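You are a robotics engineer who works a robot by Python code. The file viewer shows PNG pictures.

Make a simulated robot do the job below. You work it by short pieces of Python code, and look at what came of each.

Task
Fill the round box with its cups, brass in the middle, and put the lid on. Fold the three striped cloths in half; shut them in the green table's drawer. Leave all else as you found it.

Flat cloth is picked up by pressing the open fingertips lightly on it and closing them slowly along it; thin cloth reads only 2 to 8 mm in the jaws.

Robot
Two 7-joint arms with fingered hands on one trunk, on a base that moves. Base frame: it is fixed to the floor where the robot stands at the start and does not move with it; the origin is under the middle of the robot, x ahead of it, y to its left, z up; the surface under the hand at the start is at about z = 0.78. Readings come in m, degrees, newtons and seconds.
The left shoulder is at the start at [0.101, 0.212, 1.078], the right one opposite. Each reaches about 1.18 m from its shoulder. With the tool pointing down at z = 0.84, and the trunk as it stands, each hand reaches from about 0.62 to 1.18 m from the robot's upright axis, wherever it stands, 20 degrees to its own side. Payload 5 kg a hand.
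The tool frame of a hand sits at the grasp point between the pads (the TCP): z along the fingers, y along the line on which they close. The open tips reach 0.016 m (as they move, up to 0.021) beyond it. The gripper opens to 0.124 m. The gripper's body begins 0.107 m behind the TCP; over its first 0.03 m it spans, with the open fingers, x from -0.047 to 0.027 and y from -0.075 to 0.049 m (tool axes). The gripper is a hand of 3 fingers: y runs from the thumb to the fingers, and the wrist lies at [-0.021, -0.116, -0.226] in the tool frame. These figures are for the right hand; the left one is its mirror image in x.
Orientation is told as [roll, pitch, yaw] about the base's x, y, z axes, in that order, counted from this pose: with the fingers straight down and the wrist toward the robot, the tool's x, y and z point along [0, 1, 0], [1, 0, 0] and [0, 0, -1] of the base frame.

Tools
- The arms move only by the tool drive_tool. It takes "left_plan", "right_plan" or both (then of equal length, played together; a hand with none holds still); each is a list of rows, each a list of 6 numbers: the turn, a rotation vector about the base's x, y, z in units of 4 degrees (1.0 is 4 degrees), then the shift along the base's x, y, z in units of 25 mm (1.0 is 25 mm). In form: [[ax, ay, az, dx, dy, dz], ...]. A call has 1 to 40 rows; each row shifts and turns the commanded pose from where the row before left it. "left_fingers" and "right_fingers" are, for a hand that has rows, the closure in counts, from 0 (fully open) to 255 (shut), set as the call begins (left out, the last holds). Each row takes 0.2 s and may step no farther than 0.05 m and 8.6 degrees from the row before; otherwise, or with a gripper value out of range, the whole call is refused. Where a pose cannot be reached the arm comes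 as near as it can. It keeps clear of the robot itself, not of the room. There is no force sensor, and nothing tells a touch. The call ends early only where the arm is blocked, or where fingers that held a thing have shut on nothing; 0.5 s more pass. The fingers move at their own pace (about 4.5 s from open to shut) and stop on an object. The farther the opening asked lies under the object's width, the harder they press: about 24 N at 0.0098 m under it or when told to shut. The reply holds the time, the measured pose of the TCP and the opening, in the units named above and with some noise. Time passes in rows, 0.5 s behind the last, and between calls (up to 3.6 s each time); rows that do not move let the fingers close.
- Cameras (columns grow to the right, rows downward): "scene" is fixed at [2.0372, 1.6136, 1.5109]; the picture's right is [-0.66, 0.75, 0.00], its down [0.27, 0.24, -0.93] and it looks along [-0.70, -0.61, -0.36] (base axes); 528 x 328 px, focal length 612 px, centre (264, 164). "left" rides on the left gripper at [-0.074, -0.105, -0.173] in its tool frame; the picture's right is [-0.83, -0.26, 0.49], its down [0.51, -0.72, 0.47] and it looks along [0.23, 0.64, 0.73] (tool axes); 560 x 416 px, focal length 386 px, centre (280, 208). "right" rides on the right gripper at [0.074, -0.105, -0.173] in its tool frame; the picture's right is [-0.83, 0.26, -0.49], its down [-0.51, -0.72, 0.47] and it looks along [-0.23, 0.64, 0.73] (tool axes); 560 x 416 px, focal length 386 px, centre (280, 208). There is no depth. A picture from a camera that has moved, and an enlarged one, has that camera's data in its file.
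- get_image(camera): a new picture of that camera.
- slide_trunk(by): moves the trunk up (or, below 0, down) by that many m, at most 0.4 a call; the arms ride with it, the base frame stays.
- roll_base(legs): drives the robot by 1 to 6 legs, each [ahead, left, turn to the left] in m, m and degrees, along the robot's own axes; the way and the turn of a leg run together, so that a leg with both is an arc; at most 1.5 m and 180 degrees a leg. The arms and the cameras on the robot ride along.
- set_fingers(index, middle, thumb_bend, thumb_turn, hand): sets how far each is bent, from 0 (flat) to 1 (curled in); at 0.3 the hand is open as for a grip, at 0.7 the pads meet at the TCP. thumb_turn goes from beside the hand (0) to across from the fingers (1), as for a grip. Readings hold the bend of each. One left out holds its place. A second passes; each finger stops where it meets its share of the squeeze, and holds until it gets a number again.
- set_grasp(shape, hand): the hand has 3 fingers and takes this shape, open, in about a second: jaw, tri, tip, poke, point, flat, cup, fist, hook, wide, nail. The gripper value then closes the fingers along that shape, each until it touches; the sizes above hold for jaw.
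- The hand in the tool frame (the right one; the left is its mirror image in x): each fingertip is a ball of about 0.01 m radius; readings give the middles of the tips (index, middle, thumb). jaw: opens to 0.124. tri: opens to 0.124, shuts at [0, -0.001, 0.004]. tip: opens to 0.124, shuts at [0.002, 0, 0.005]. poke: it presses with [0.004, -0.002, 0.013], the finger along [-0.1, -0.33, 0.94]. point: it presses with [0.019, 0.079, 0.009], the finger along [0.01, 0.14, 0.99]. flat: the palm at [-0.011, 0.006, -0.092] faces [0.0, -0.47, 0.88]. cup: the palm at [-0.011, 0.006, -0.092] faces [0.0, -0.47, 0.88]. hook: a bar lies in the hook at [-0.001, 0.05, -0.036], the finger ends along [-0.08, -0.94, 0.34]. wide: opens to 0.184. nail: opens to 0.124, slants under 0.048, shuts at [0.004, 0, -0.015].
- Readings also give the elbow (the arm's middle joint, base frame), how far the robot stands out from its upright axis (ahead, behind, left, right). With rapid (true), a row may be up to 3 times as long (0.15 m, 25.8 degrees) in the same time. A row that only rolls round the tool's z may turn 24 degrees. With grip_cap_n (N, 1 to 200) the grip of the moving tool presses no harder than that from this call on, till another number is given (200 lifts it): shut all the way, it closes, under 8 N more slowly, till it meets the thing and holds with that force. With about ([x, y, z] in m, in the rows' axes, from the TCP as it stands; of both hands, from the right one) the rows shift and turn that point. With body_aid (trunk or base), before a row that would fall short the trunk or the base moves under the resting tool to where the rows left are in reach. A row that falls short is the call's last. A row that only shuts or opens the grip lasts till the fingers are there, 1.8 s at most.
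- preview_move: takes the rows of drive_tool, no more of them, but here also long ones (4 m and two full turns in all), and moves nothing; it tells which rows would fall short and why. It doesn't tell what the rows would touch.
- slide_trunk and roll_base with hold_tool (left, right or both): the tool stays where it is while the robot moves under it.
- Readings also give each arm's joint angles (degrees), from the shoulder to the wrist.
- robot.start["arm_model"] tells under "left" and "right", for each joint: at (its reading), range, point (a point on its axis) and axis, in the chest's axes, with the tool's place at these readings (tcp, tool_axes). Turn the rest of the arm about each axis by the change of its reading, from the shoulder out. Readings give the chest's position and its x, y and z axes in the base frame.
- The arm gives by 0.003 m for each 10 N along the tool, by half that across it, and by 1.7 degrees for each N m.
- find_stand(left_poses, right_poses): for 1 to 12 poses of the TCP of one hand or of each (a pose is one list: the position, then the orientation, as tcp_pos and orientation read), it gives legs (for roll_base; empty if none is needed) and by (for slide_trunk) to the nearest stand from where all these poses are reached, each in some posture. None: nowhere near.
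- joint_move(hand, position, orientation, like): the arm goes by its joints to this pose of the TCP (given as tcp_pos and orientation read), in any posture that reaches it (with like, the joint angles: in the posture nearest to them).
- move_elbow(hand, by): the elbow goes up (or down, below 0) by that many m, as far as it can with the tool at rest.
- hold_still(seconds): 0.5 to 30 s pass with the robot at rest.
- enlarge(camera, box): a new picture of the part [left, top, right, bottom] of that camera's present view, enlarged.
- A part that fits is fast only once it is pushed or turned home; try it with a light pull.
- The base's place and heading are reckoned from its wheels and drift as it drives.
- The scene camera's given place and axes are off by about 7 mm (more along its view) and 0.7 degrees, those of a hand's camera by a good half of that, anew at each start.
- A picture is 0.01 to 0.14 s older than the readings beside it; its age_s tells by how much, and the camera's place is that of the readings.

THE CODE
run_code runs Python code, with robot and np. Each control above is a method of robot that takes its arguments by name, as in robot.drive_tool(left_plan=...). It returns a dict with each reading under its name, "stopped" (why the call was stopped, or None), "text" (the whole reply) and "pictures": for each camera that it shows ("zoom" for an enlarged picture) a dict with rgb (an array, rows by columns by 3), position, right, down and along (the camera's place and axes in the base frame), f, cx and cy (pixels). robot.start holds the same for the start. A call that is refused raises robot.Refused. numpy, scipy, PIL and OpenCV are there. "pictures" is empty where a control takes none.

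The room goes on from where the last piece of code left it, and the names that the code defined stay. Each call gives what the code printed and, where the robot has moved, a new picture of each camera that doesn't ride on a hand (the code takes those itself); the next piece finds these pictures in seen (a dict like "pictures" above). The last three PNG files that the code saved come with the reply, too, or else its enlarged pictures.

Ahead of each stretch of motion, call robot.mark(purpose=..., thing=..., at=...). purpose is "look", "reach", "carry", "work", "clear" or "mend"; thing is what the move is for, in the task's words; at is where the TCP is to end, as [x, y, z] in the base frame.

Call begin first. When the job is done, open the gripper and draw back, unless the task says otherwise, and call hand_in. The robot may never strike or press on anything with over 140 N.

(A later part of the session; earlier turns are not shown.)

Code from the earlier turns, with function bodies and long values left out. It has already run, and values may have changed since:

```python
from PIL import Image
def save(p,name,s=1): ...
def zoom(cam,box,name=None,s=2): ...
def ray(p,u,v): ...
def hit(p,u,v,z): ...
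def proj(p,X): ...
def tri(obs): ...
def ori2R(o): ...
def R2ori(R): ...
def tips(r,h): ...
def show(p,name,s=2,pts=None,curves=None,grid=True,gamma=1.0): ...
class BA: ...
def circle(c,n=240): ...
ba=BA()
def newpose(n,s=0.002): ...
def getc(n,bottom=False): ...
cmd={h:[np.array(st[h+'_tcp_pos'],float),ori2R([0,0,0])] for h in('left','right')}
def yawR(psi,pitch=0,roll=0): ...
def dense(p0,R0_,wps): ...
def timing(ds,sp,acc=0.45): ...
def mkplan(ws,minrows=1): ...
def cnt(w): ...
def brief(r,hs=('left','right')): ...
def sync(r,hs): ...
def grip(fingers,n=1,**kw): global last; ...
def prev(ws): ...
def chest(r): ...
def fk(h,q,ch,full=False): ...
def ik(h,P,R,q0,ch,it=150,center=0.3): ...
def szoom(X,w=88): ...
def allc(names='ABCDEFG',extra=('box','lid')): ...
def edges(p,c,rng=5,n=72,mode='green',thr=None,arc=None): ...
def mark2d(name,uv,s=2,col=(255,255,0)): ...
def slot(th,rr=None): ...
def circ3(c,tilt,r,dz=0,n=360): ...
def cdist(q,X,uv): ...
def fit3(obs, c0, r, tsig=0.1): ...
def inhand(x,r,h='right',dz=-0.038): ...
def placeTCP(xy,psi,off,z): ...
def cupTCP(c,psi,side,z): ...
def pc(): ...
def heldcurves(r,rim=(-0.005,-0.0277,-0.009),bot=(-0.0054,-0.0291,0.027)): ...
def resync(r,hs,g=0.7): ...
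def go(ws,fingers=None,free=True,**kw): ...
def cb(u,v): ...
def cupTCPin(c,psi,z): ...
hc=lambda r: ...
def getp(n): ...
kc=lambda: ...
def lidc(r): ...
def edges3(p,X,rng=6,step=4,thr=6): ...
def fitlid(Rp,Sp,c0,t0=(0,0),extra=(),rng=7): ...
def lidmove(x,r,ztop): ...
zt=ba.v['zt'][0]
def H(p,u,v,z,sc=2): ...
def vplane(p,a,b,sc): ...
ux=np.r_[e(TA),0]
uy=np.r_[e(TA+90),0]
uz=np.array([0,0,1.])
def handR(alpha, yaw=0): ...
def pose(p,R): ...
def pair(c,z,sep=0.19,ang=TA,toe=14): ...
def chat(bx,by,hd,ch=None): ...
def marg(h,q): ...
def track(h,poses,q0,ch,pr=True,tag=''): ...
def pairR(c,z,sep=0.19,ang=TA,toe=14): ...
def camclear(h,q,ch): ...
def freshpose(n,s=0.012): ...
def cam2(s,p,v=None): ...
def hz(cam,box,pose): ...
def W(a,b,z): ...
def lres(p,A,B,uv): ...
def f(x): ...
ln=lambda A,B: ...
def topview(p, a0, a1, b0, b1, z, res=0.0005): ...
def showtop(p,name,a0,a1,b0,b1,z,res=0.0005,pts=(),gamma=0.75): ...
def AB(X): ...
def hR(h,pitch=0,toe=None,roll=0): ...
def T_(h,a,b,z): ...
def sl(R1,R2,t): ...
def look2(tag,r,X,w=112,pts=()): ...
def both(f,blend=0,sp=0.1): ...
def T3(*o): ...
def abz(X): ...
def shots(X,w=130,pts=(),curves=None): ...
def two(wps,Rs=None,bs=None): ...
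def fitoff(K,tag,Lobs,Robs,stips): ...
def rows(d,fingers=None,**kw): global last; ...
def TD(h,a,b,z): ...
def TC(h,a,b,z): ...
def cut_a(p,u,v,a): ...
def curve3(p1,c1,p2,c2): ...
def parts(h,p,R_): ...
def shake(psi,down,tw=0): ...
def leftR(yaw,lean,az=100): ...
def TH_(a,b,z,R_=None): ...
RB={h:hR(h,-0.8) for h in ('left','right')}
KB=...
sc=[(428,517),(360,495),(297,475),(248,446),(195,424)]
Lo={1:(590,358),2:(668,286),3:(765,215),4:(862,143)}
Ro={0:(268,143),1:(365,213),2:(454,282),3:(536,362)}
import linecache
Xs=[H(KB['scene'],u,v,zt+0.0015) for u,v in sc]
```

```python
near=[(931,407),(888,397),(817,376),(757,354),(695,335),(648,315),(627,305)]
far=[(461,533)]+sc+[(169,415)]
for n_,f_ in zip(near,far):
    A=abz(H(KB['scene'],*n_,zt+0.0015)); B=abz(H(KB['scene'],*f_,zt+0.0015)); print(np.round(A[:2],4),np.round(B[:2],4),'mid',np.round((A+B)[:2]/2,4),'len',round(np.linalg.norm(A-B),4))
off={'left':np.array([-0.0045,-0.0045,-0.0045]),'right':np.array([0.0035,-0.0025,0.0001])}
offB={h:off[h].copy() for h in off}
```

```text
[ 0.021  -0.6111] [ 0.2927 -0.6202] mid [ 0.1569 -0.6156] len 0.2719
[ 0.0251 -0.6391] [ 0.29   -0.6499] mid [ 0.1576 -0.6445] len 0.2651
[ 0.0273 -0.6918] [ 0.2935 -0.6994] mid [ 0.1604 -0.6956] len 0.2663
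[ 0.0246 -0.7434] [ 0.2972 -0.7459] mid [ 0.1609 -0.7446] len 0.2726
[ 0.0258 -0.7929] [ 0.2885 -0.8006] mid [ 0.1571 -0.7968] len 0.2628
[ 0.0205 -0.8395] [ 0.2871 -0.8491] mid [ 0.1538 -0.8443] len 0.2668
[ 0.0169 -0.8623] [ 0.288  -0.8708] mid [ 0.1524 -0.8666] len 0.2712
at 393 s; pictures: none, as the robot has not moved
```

```python
PB={'left':(0.156,-0.656),'right':(0.1525,-0.833)}
robot.mark(purpose='reach',thing='blue striped cloth',at=list(T_('right',*PB['right'],0.7925)))
ws={h:[(T_(h,*PB[h],0.803),RB[h],0.004,0.08),(T_(h,*PB[h],0.7925),None,0,0.018)] for h in PB}
pr=prev(ws)
if 'every row is in reach' in pr['text']:
    r=go(ws,free=False)
    for h in PB: print(h,r[h+'_tcp_pos'],cmd[h][0],r[h+'_fingertips'],r[h+'_bend'],r[h+'_opening'],[np.round(abz(t+off[h]),4) for t in tips(r,h)])
    S,L,R=shots(W(0.157,-0.74,0.80),120,pts=list(tips(r,'left')+off['left'])+list(tips(r,'right')+off['right']))
```

```text
every row is in reach
left fingertips at the last pose, as now bent (base frame): [[0.636, -0.16, 0.793], [0.642, -0.136, 0.793], [0.539, -0.127, 0.794]]
right fingertips at the last pose, as now bent (base frame): [[0.616, -0.304, 0.788], [0.619, -0.327, 0.789], [0.515, -0.323, 0.789]]
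left pos [0.5893, -0.1385, 0.7979] ori [0.2, -0.8, -13.8] open 0.0812 err [0.1 0.9 0.9] q [105.3, -1.6, -93.4, 106.2, 35.0, -94.7, 92.4]
right pos [0.5661, -0.3171, 0.7931] ori [-0.1, -0.6, 6.4] open 0.0808 err [-0.5  0.7  0.7] q [136.6, 103.6, -122.0, 126.8, -120.7, 42.7, -152.4]
t 395.9 stopped None
left [0.5893, -0.1385, 0.7979] [ 0.5892 -0.1394  0.797 ] [[-0.0092, 0.0498, 0.0057], [0.0148, 0.051, 0.0048], [0.0003, -0.0521, 0.0029]] [0.44, 0.43, 0.44, 0.99] 0.0812 [array([ 0.2035, -0.673 ,  0.7884]), array([ 0.2089, -0.6496,  0.7894]), array([ 0.1049, -0.6456,  0.7898])]
right [0.5661, -0.3171, 0.7931] [ 0.5666 -0.3178  0.7924] [[0.0083, 0.051, 0.0048], [-0.0163, 0.0512, 0.0049], [-0.0005, -0.0508, 0.0038]] [0.43, 0.43, 0.44, 0.99] 0.0808 [array([ 0.2008, -0.8153,  0.7889]), array([ 0.2053, -0.8395,  0.7889]), array([ 0.1021, -0.8416,  0.7889])]
at 396 s; pictures: scene, b.png, a.png, c.png
```

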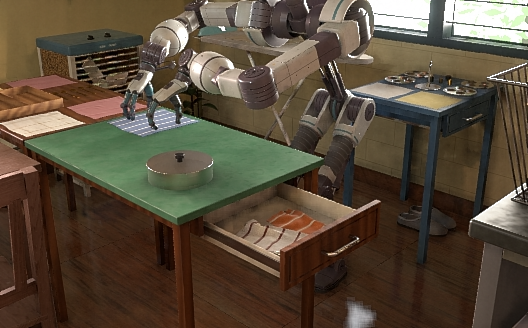

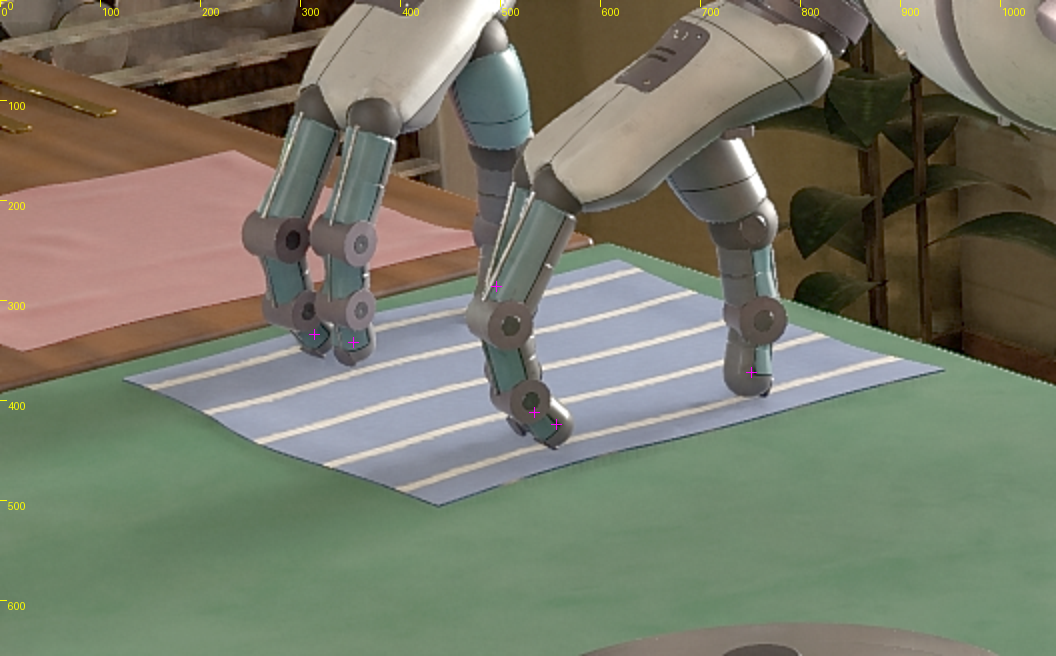

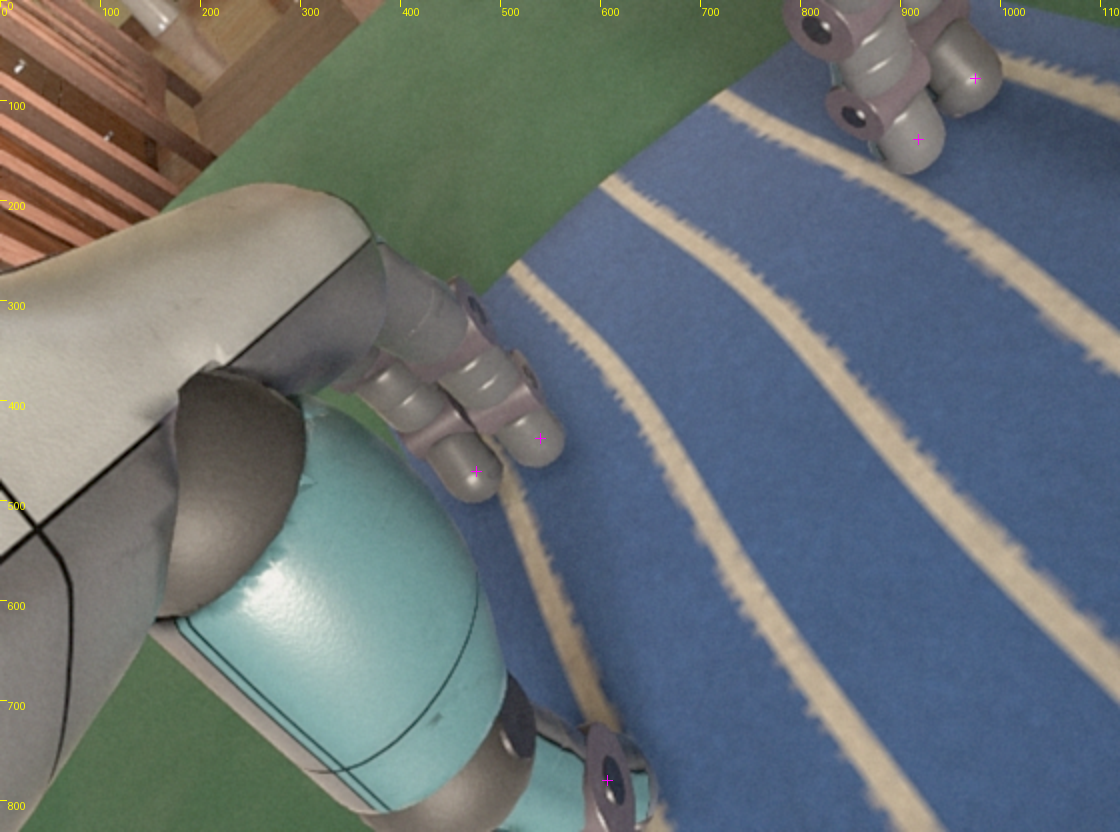

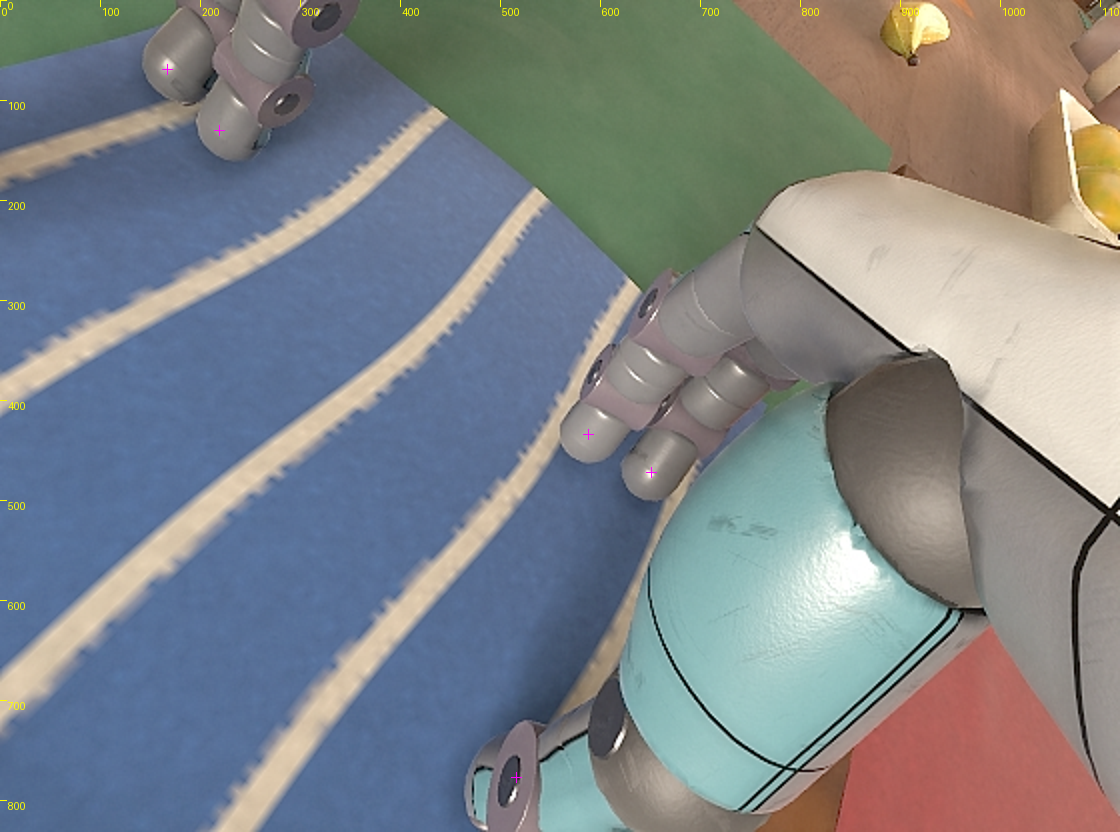

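```python
robot.mark(purpose='work',thing='blue striped cloth (pinch its midline)',at=list(cmd['right'][0]+0.038*ux+[0,0,-0.0022]))
sg={'left':1,'right':-1}
r=rows({h:[ux*0.0026-uz*0.00025+uy*0.0002*sg[h]]*6+[ux*0.001] for h in ('left','right')},{h:cnt(0.048) for h in ('left','right')})
for h in PB: print(h,r[h+'_opening'],[np.round(abz(t+off[h]),4) for t in tips(r,h)])
S,L,R=shots(W(0.17,-0.74,0.80),110)
```

```text
left pos [0.6052, -0.1379, 0.7987] ori [0.2, -0.8, -13.7] open 0.0536 err [-0.6  1.3  3.2] q [105.4, -1.1, -92.8, 104.7, 35.1, -93.5, 90.9]
right pos [0.5829, -0.3199, 0.794] ori [-0.1, -0.6, 6.3] open 0.051 err [-0.2  0.2  3.1] q [136.2, 101.2, -121.5, 124.9, -120.0, 42.1, -151.8]
t 398.0 stopped stopped in row 7 (left hand): the held thing left the tool; the commanded pose is now the measured one
   left [[-0.0087, 0.0344, 0.0046], [0.0164, 0.0351, 0.005], [0.0019, -0.0423, 0.0049]] [0.53, 0.54, 0.51, 1.0]
   right [[0.0082, 0.0334, 0.0051], [-0.0152, 0.0338, 0.0044], [-0.0009, -0.0404, 0.0036]] [0.55, 0.55, 0.52, 1.0]
left 0.0536 [array([ 0.2043, -0.6681,  0.7901]), array([ 0.2094, -0.6435,  0.7897]), array([ 0.1306, -0.6442,  0.7887])]
right 0.051 [array([ 0.2004, -0.8202,  0.7893]), array([ 0.2049, -0.8432,  0.7901]), array([ 0.1293, -0.8419,  0.7901])]
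at 399 s; pictures: scene, b.png, a.png, c.png
```

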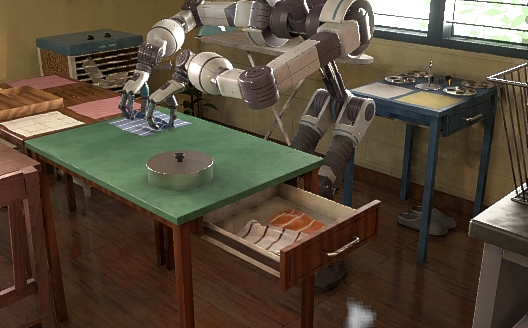

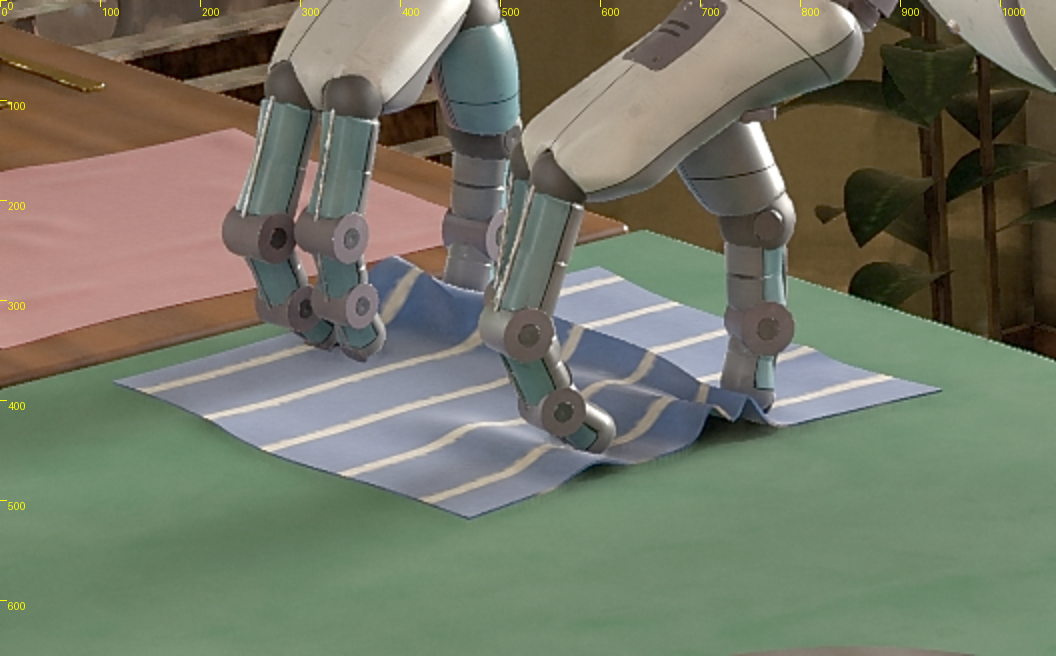

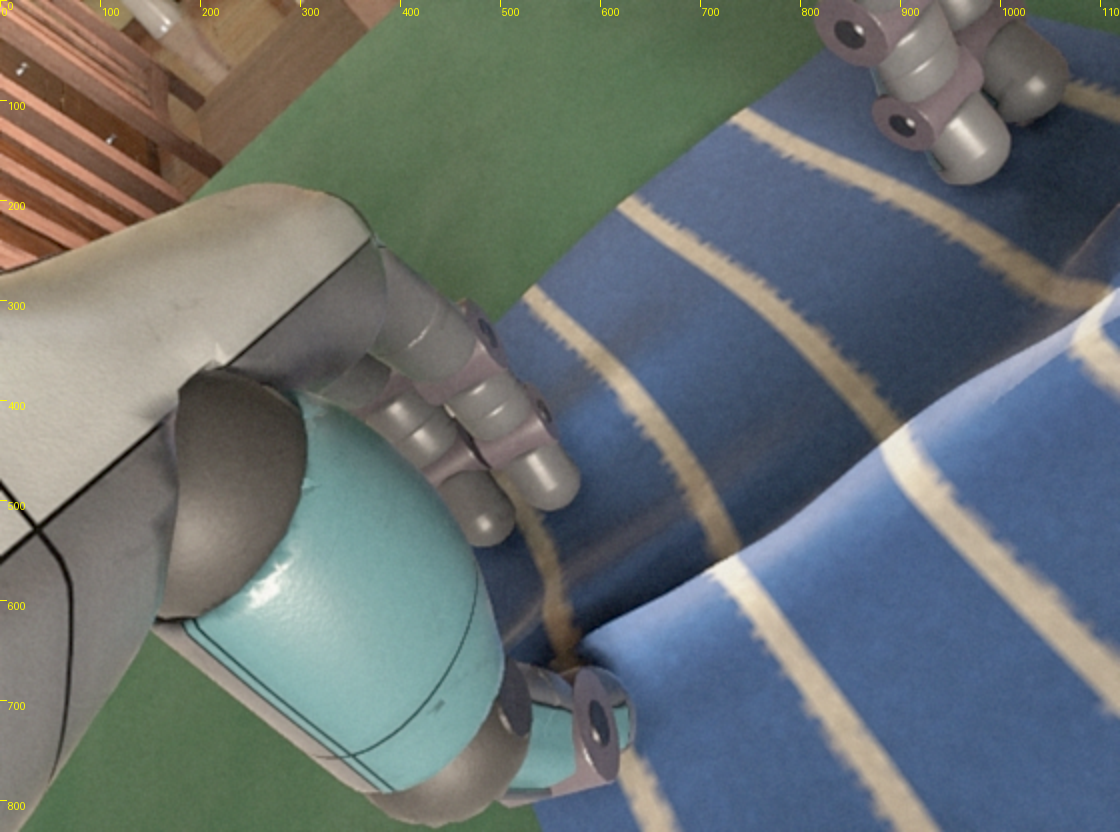

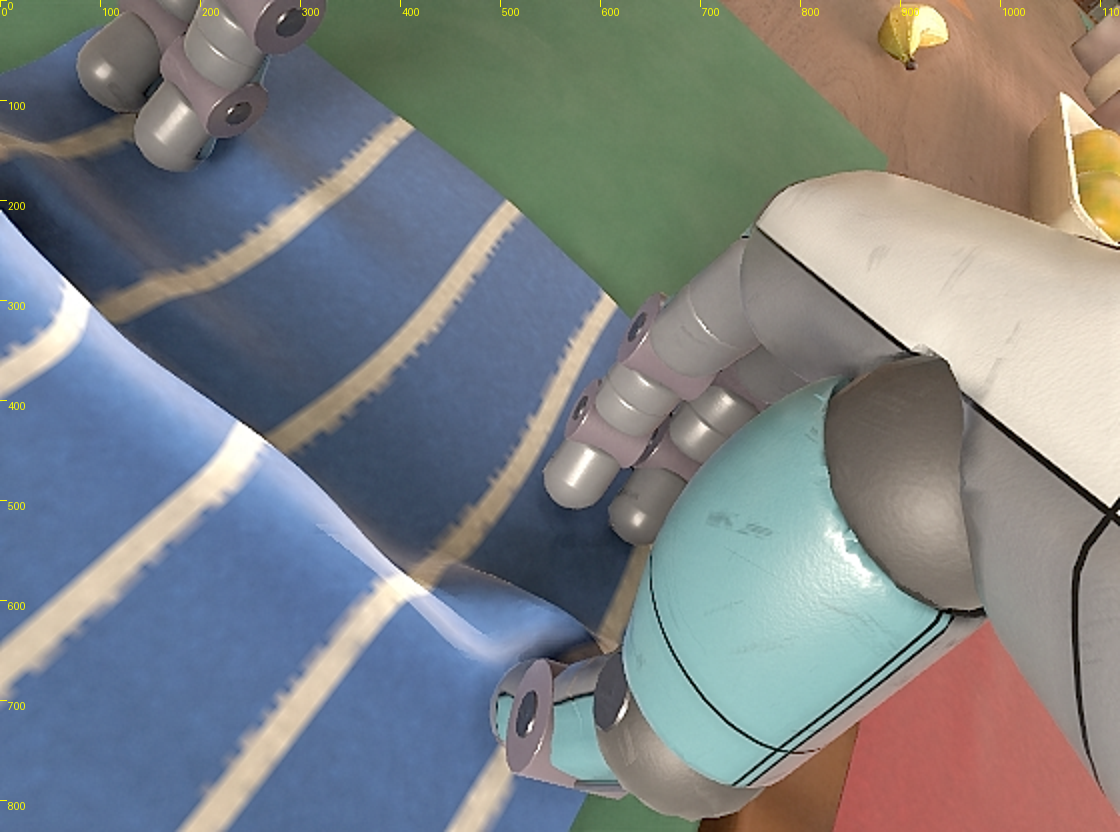

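```python
print(r['text'][:600]); print(cmd['left'][0],cmd['right'][0])
S=szoom(W(0.16,-0.68,0.79),88); show(ba.cam(S),'b.png',gamma=0.65)
L=hz('left',[200,220,464,416],'l31'); show(ba.cam(L),'a.png',gamma=0.6)
R=hz('right',[96,220,360,416],'r31'); show(ba.cam(R),'c.png',gamma=0.6)
```

```text
clock: 398.0
left_tcp_pos: [0.6052, -0.1379, 0.7987]
left_orientation: [0.2, -0.8, -13.7]
left_opening: 0.0536
left_shape: jaw
left_bend: [0.53, 0.54, 0.51, 1.0]
left_fingertips: [[-0.0087, 0.0344, 0.0046], [0.0164, 0.0351, 0.005], [0.0019, -0.0423, 0.0049]]
left_joint angles: [105.4, -1.1, -92.8, 104.7, 35.1, -93.5, 90.9]
left_elbow: [0.5872, 0.343, 1.018]
right_tcp_pos: [0.5829, -0.3199, 0.794]
right_orientation: [-0.1, -0.6, 6.3]
right_opening: 0.051
right_shape: jaw
right_bend: [0.55, 0.55, 0.52, 1.0]
right_fingertips: [[0.0082, 0.0334, 0.0051], [-0.0152, 0.0338, 0.0044], [-0.0009, -0.0404
[ 0.6052 -0.1379  0.7987] [ 0.5829 -0.3199  0.794 ]
at 399 s; pictures: b.png, a.png, c.png
```

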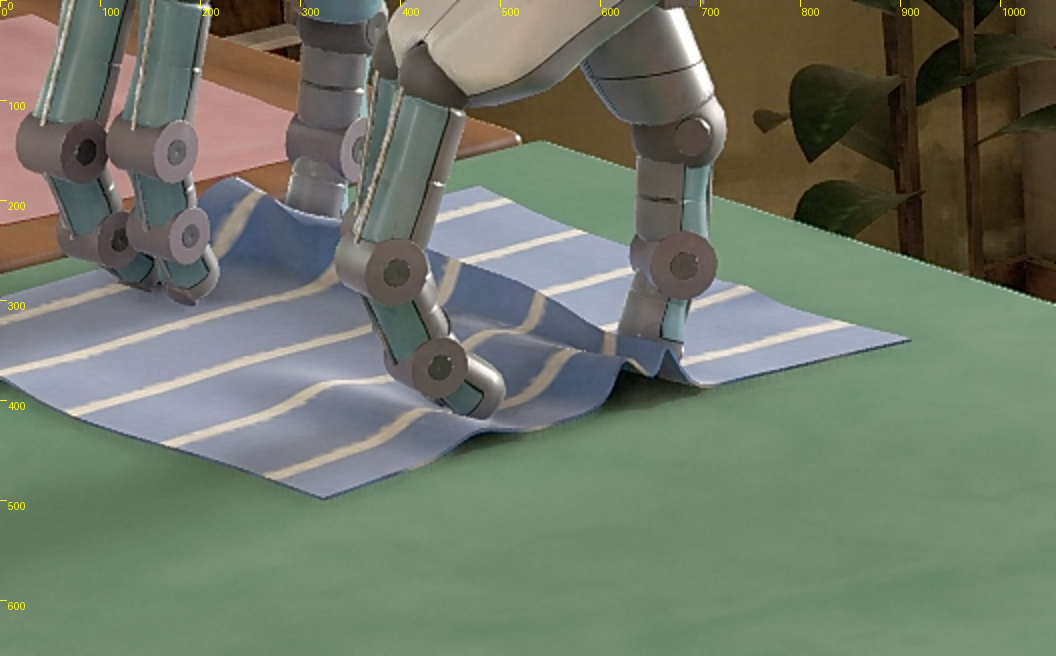

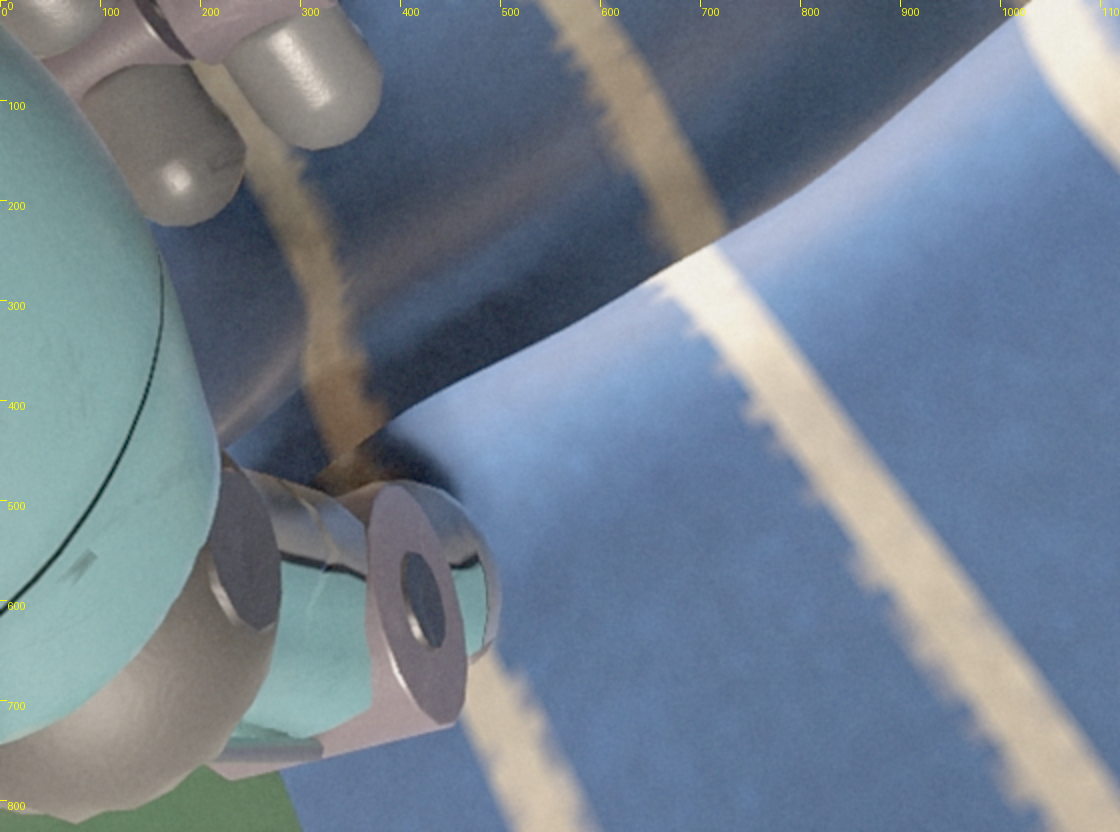

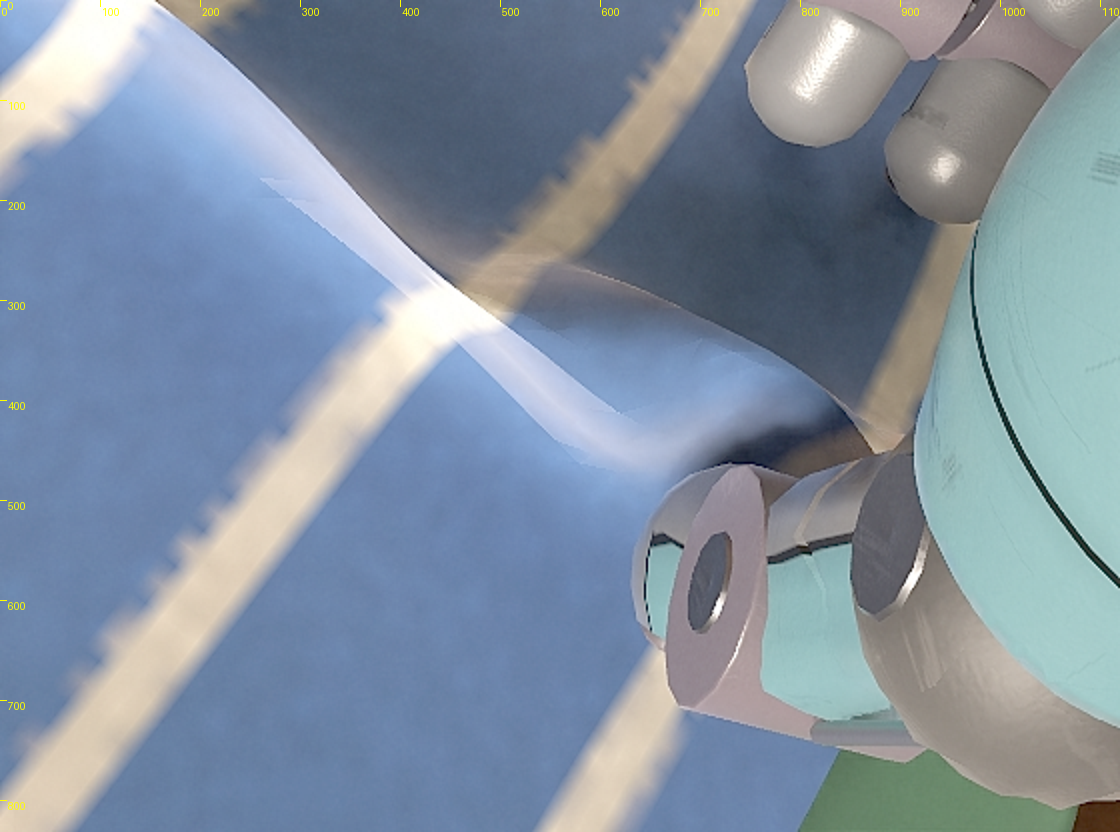

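```python
d0=[-uz*0.0022]
r=rows({h:[ux*0.002-uz*0.0022]+[ux*0.0026-uz*0.00015+uy*0.0002*sg[h]]*4+[np.zeros(3)] for h in ('left','right')},{h:cnt(0.026) for h in ('left','right')})
for h in PB: print(h,r[h+'_opening'],[np.round(abz(t+off[h]),4) for t in tips(r,h)])
S,L,R=shots(W(0.18,-0.72,0.80),90)
```

```text
left pos [0.6177, -0.1386, 0.7971] ori [0.2, -1.0, -13.8] open 0.0204 err [ 0.1 -0.7  1.2] q [105.4, -0.9, -92.6, 103.4, 34.9, -92.2, 89.7]
right pos [0.5952, -0.3215, 0.7919] ori [-0.1, -0.8, 6.4] open 0.0184 err [-0.  -0.   0.7] q [135.8, 99.5, -121.5, 123.4, -119.9, 41.2, -151.3]
t 400.5 stopped None
   left [[-0.0083, 0.014, 0.0046], [0.0152, 0.0162, 0.0045], [-0.0009, -0.0162, 0.0005]] [0.69, 0.67, 0.63, 1.0]
   right [[0.0082, 0.0137, 0.0028], [-0.0158, 0.0167, 0.0039], [0.0009, -0.0133, 0.0013]] [0.69, 0.66, 0.65, 1.0]
left 0.0204 [array([ 0.1968, -0.6641,  0.7882]), array([ 0.2031, -0.6413,  0.7884]), array([ 0.1683, -0.6514,  0.7918])]
right 0.0184 [array([ 0.1934, -0.8244,  0.7894]), array([ 0.2005, -0.8475,  0.7884]), array([ 0.168 , -0.8363,  0.7905])]
at 401 s; pictures: scene, b.png, a.png, c.png
```

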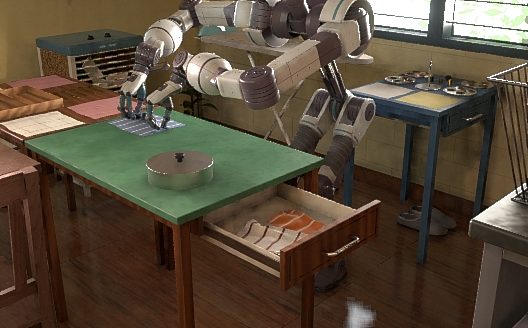

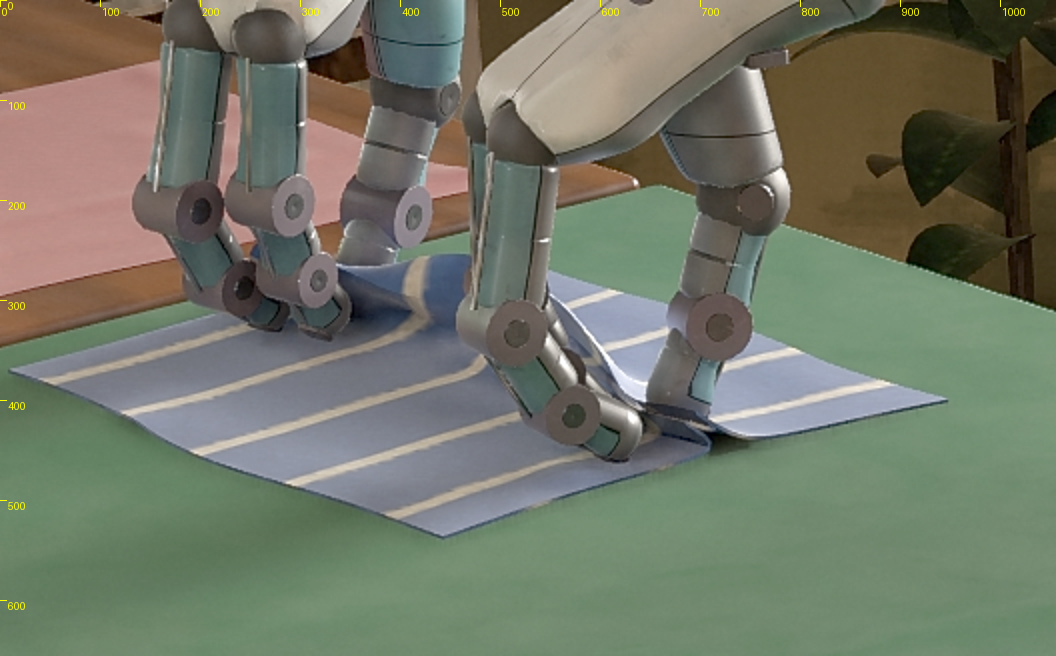

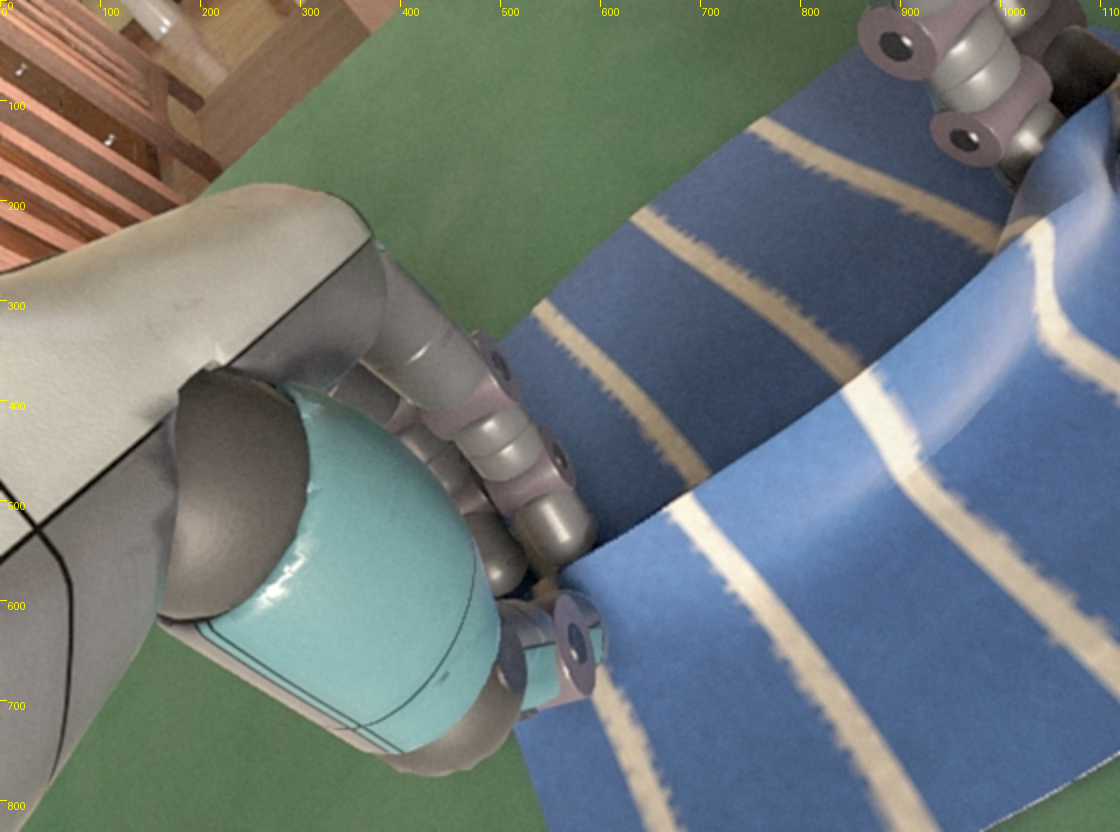

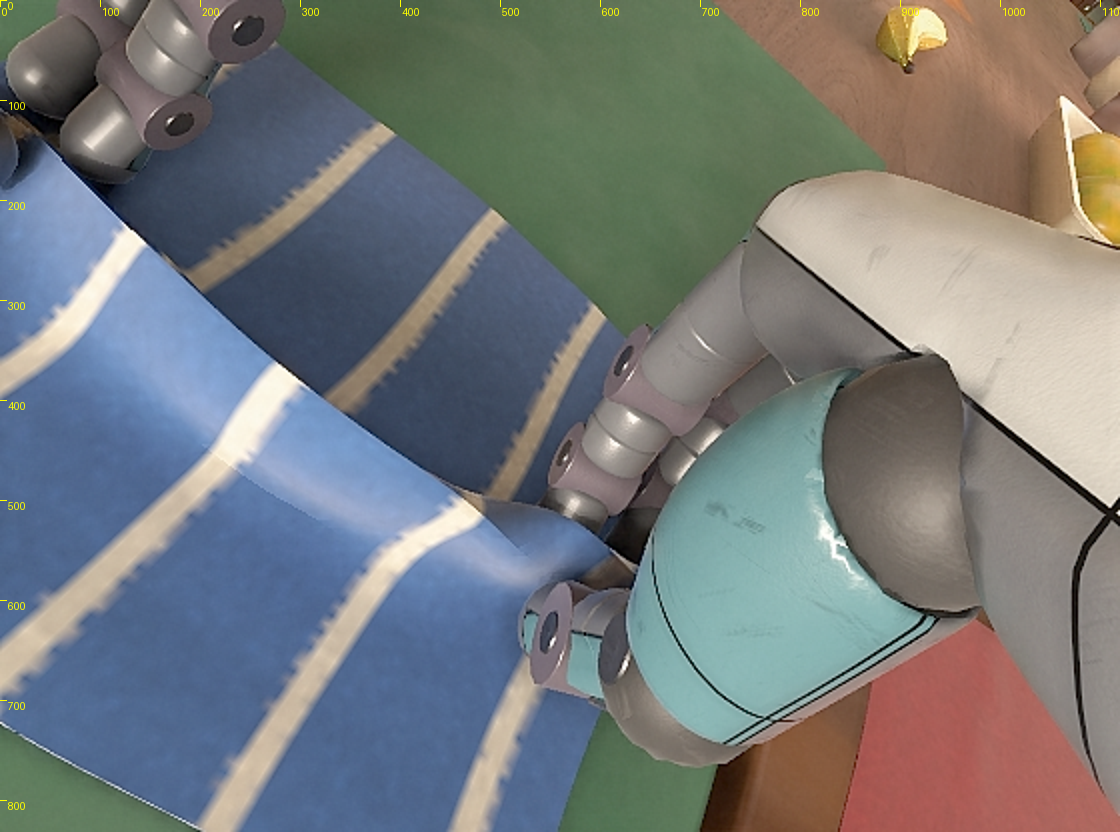

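```python
Sb,Lb,Rb=S,L,R
tp=list(tips(r,'left')+off['left'])+list(tips(r,'right')+off['right'])
S=szoom(W(0.18,-0.64,0.79),88); 
im=ba.cam(S); show(im,'b.png',gamma=0.6)
Image.open('b.png').crop((380,200,908,528)).resize((1056,656),Image.LANCZOS).save('b.png')
L=hz('left',[215,235,335,324],'l31'); show(ba.cam(L),'a.png',gamma=0.5)
R=hz('right',[0,20,130,117],'r31'); show(ba.cam(R),'c.png',gamma=0.5)
for nm,o in {'s2apex':[(Lb,680,500),(Rb,130,228)],'s3apex':[(Lb,858,375),(Rb,288,370)],'s4apex':[(Lb,1035,220),(Rb,465,500)]}.items():
    X,er=T3(*o); print(nm,np.round(abz(X),4),er)
```

```text
s2apex [ 0.1726 -0.6968  0.8044] [1.3 1.3]
s3apex [ 0.1654 -0.746   0.81  ] [0.6 0.6]
s4apex [ 0.167  -0.7955  0.8114] [0.2 0.2]
at 401 s; pictures: b.png, a.png, c.png
```

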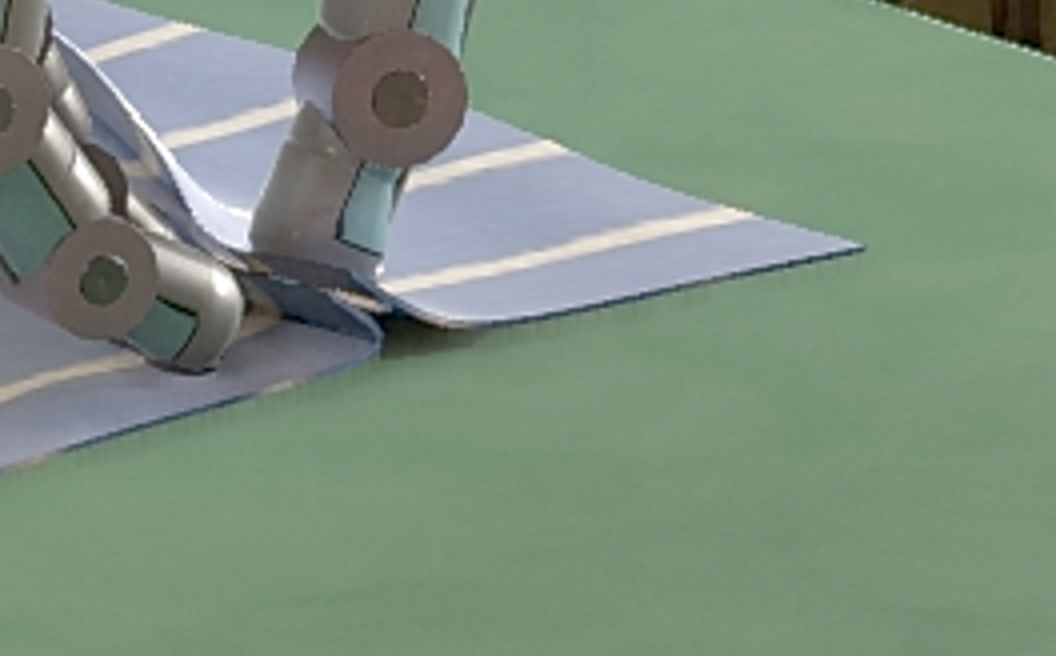

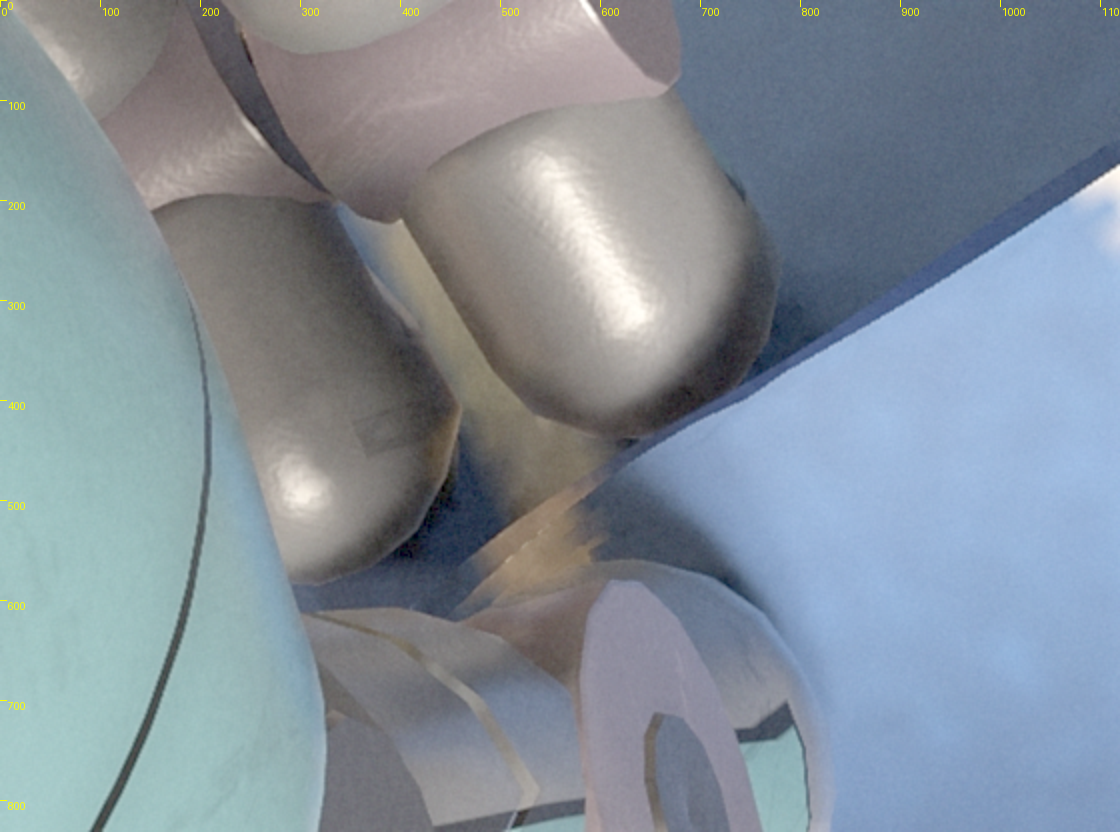

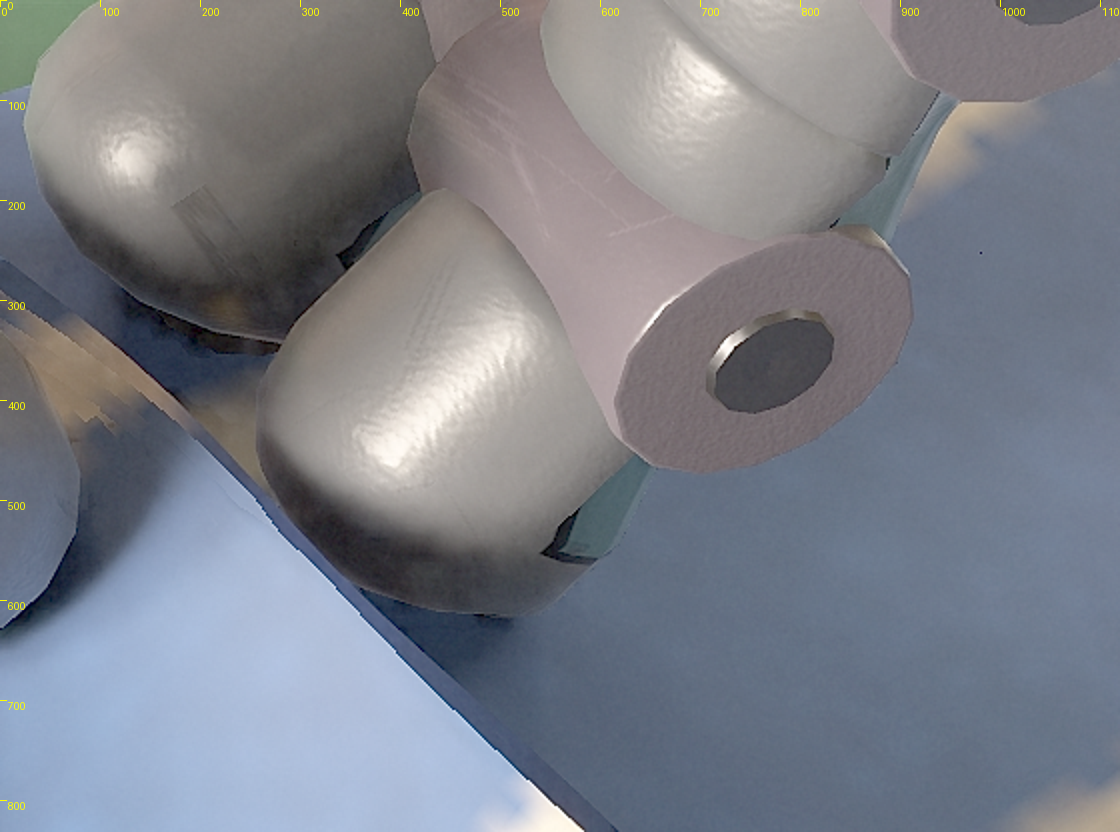

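```python
z0=zt+0.0015
for nm,(u,v) in dict(NL=(947,401),FL=(443,537),FR=(9,371),n1=(890,383),n2=(800,350),n4=(617,292),f1=(386,515),f2=(287,484),f3=(193,454),f4=(123,414),f5=(47,383),valley=(708,451),foot=(750,438)).items():
    print(nm,np.round(abz(H(Sb,u,v,z0)),4))
def onb(p,u,v,b):
    c=ba.cam(p); X0=H(p,u,v,0.78); X1=H(p,u,v,0.82); A0,A1=abz(X0),abz(X1); t=(b-A0[1])/(A1[1]-A0[1]); return A0+t*(A1-A0)
for b in (-0.616,-0.62,-0.625): print('apex edge',np.round(onb(Sb,645,408,b),4))
print('apex s4',np.round(onb(Sb,418,257,-0.7955),4))
showtop(Lb,'a.png',0.05,0.32,-0.89,-0.59,z0,res=0.0004)
showtop(Rb,'c.png',0.05,0.32,-0.89,-0.59,z0,res=0.0004)
```

```text
NL [ 0.092  -0.6113  0.7798]
FL [ 0.2903 -0.6172  0.7798]
FR [ 0.291  -0.8659  0.7798]
n1 [ 0.0929 -0.6404  0.7798]
n2 [ 0.0911 -0.6915  0.7798]
n4 [ 0.0938 -0.7912  0.7798]
f1 [ 0.2902 -0.6481  0.7798]
f2 [ 0.2944 -0.697   0.7798]
f3 [ 0.2981 -0.7451  0.7798]
f4 [ 0.2904 -0.7978  0.7798]
f5 [ 0.2894 -0.8451  0.7798]
valley [ 0.1796 -0.6262  0.7798]
foot [ 0.1618 -0.6271  0.7798]
apex edge [ 0.2107 -0.616   0.804 ]
apex edge [ 0.2078 -0.62    0.8025]
apex edge [ 0.2042 -0.625   0.8005]
apex s4 [ 0.1717 -0.7955  0.8086]
at 401 s; pictures: a.png, c.png
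```

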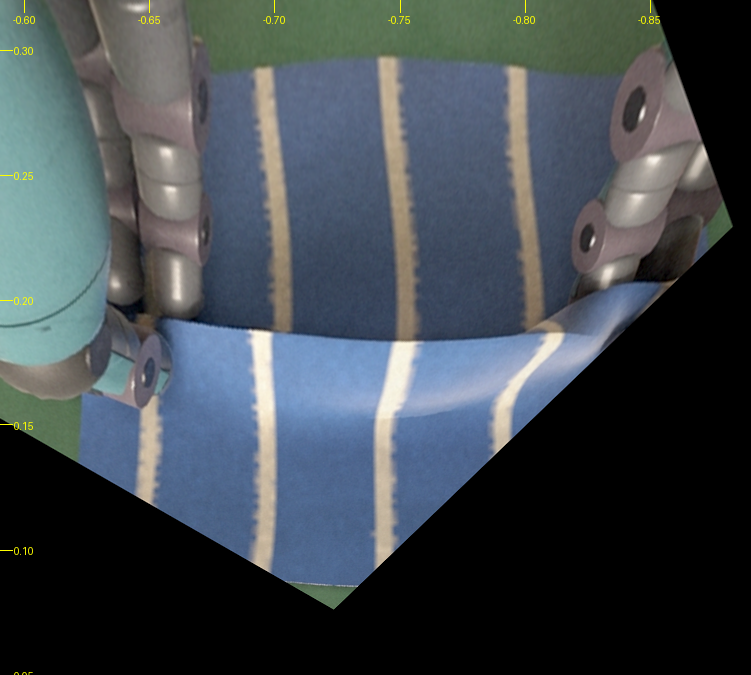

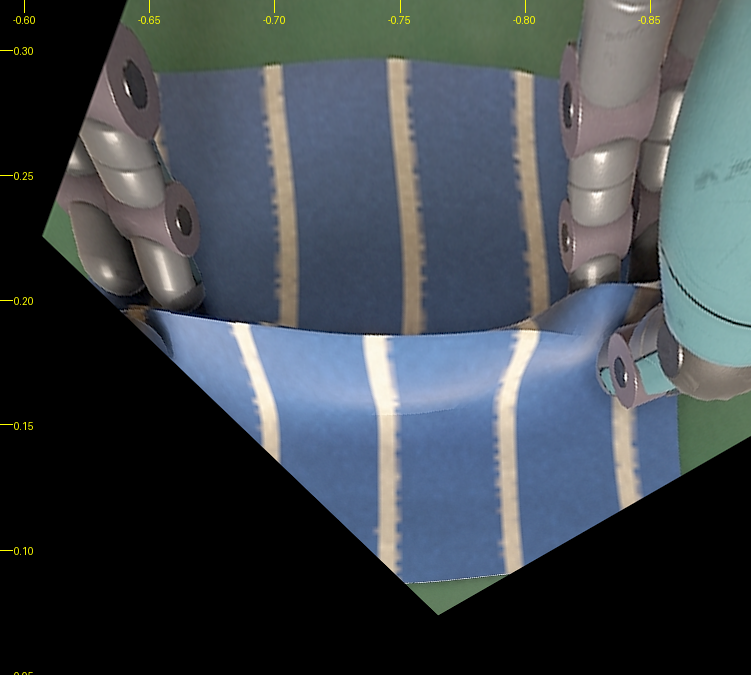

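```python
robot.mark(purpose='mend',thing='blue striped cloth (smooth out the off-centre ridge)',at=list(cmd['right'][0]-0.031*ux))
r=rows({h:[-ux*0.0026+uz*0.00012-uy*0.0002*sg[h]]*6+[-ux*0.0026-uy*0.0002*sg[h]]*6 for h in ('left','right')},{h:cnt(0.083) for h in ('left','right')})
for h in PB: print(h,r[h+'_opening'],[np.round(abz(t+off[h]),4) for t in tips(r,h)])
S,L,R=shots(W(0.15,-0.74,0.80),110)
```

```text
left pos [0.5882, -0.1383, 0.7979] ori [0.2, -0.9, -13.8] open 0.0504 err [1.9 0.  1.3] q [104.8, -1.6, -93.2, 106.3, 34.5, -95.0, 92.2]
right pos [0.5646, -0.3164, 0.7927] ori [-0.2, -0.4, 6.4] open 0.083 err [0.4 0.7 0.8] q [134.1, 103.3, -120.1, 126.9, -120.8, 42.2, -152.0]
t 403.4 stopped None
   left [[-0.0081, 0.0335, 0.0051], [0.0149, 0.0349, 0.0044], [0.0012, -0.0338, 0.0038]] [0.54, 0.54, 0.54, 1.0]
   right [[0.0086, 0.0503, 0.0046], [-0.0166, 0.0511, 0.0043], [0.0009, -0.054, 0.0025]] [0.43, 0.44, 0.44, 0.99]
left 0.0504 [array([ 0.1865, -0.6689,  0.7888]), array([ 0.192 , -0.6465,  0.7896]), array([ 0.1219, -0.6478,  0.7891])]
right 0.083 [array([ 0.1985, -0.8145,  0.7885]), array([ 0.2037, -0.8392,  0.7889]), array([ 0.0971, -0.8402,  0.7899])]
at 403 s; pictures: scene, b.png, a.png, c.png
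```

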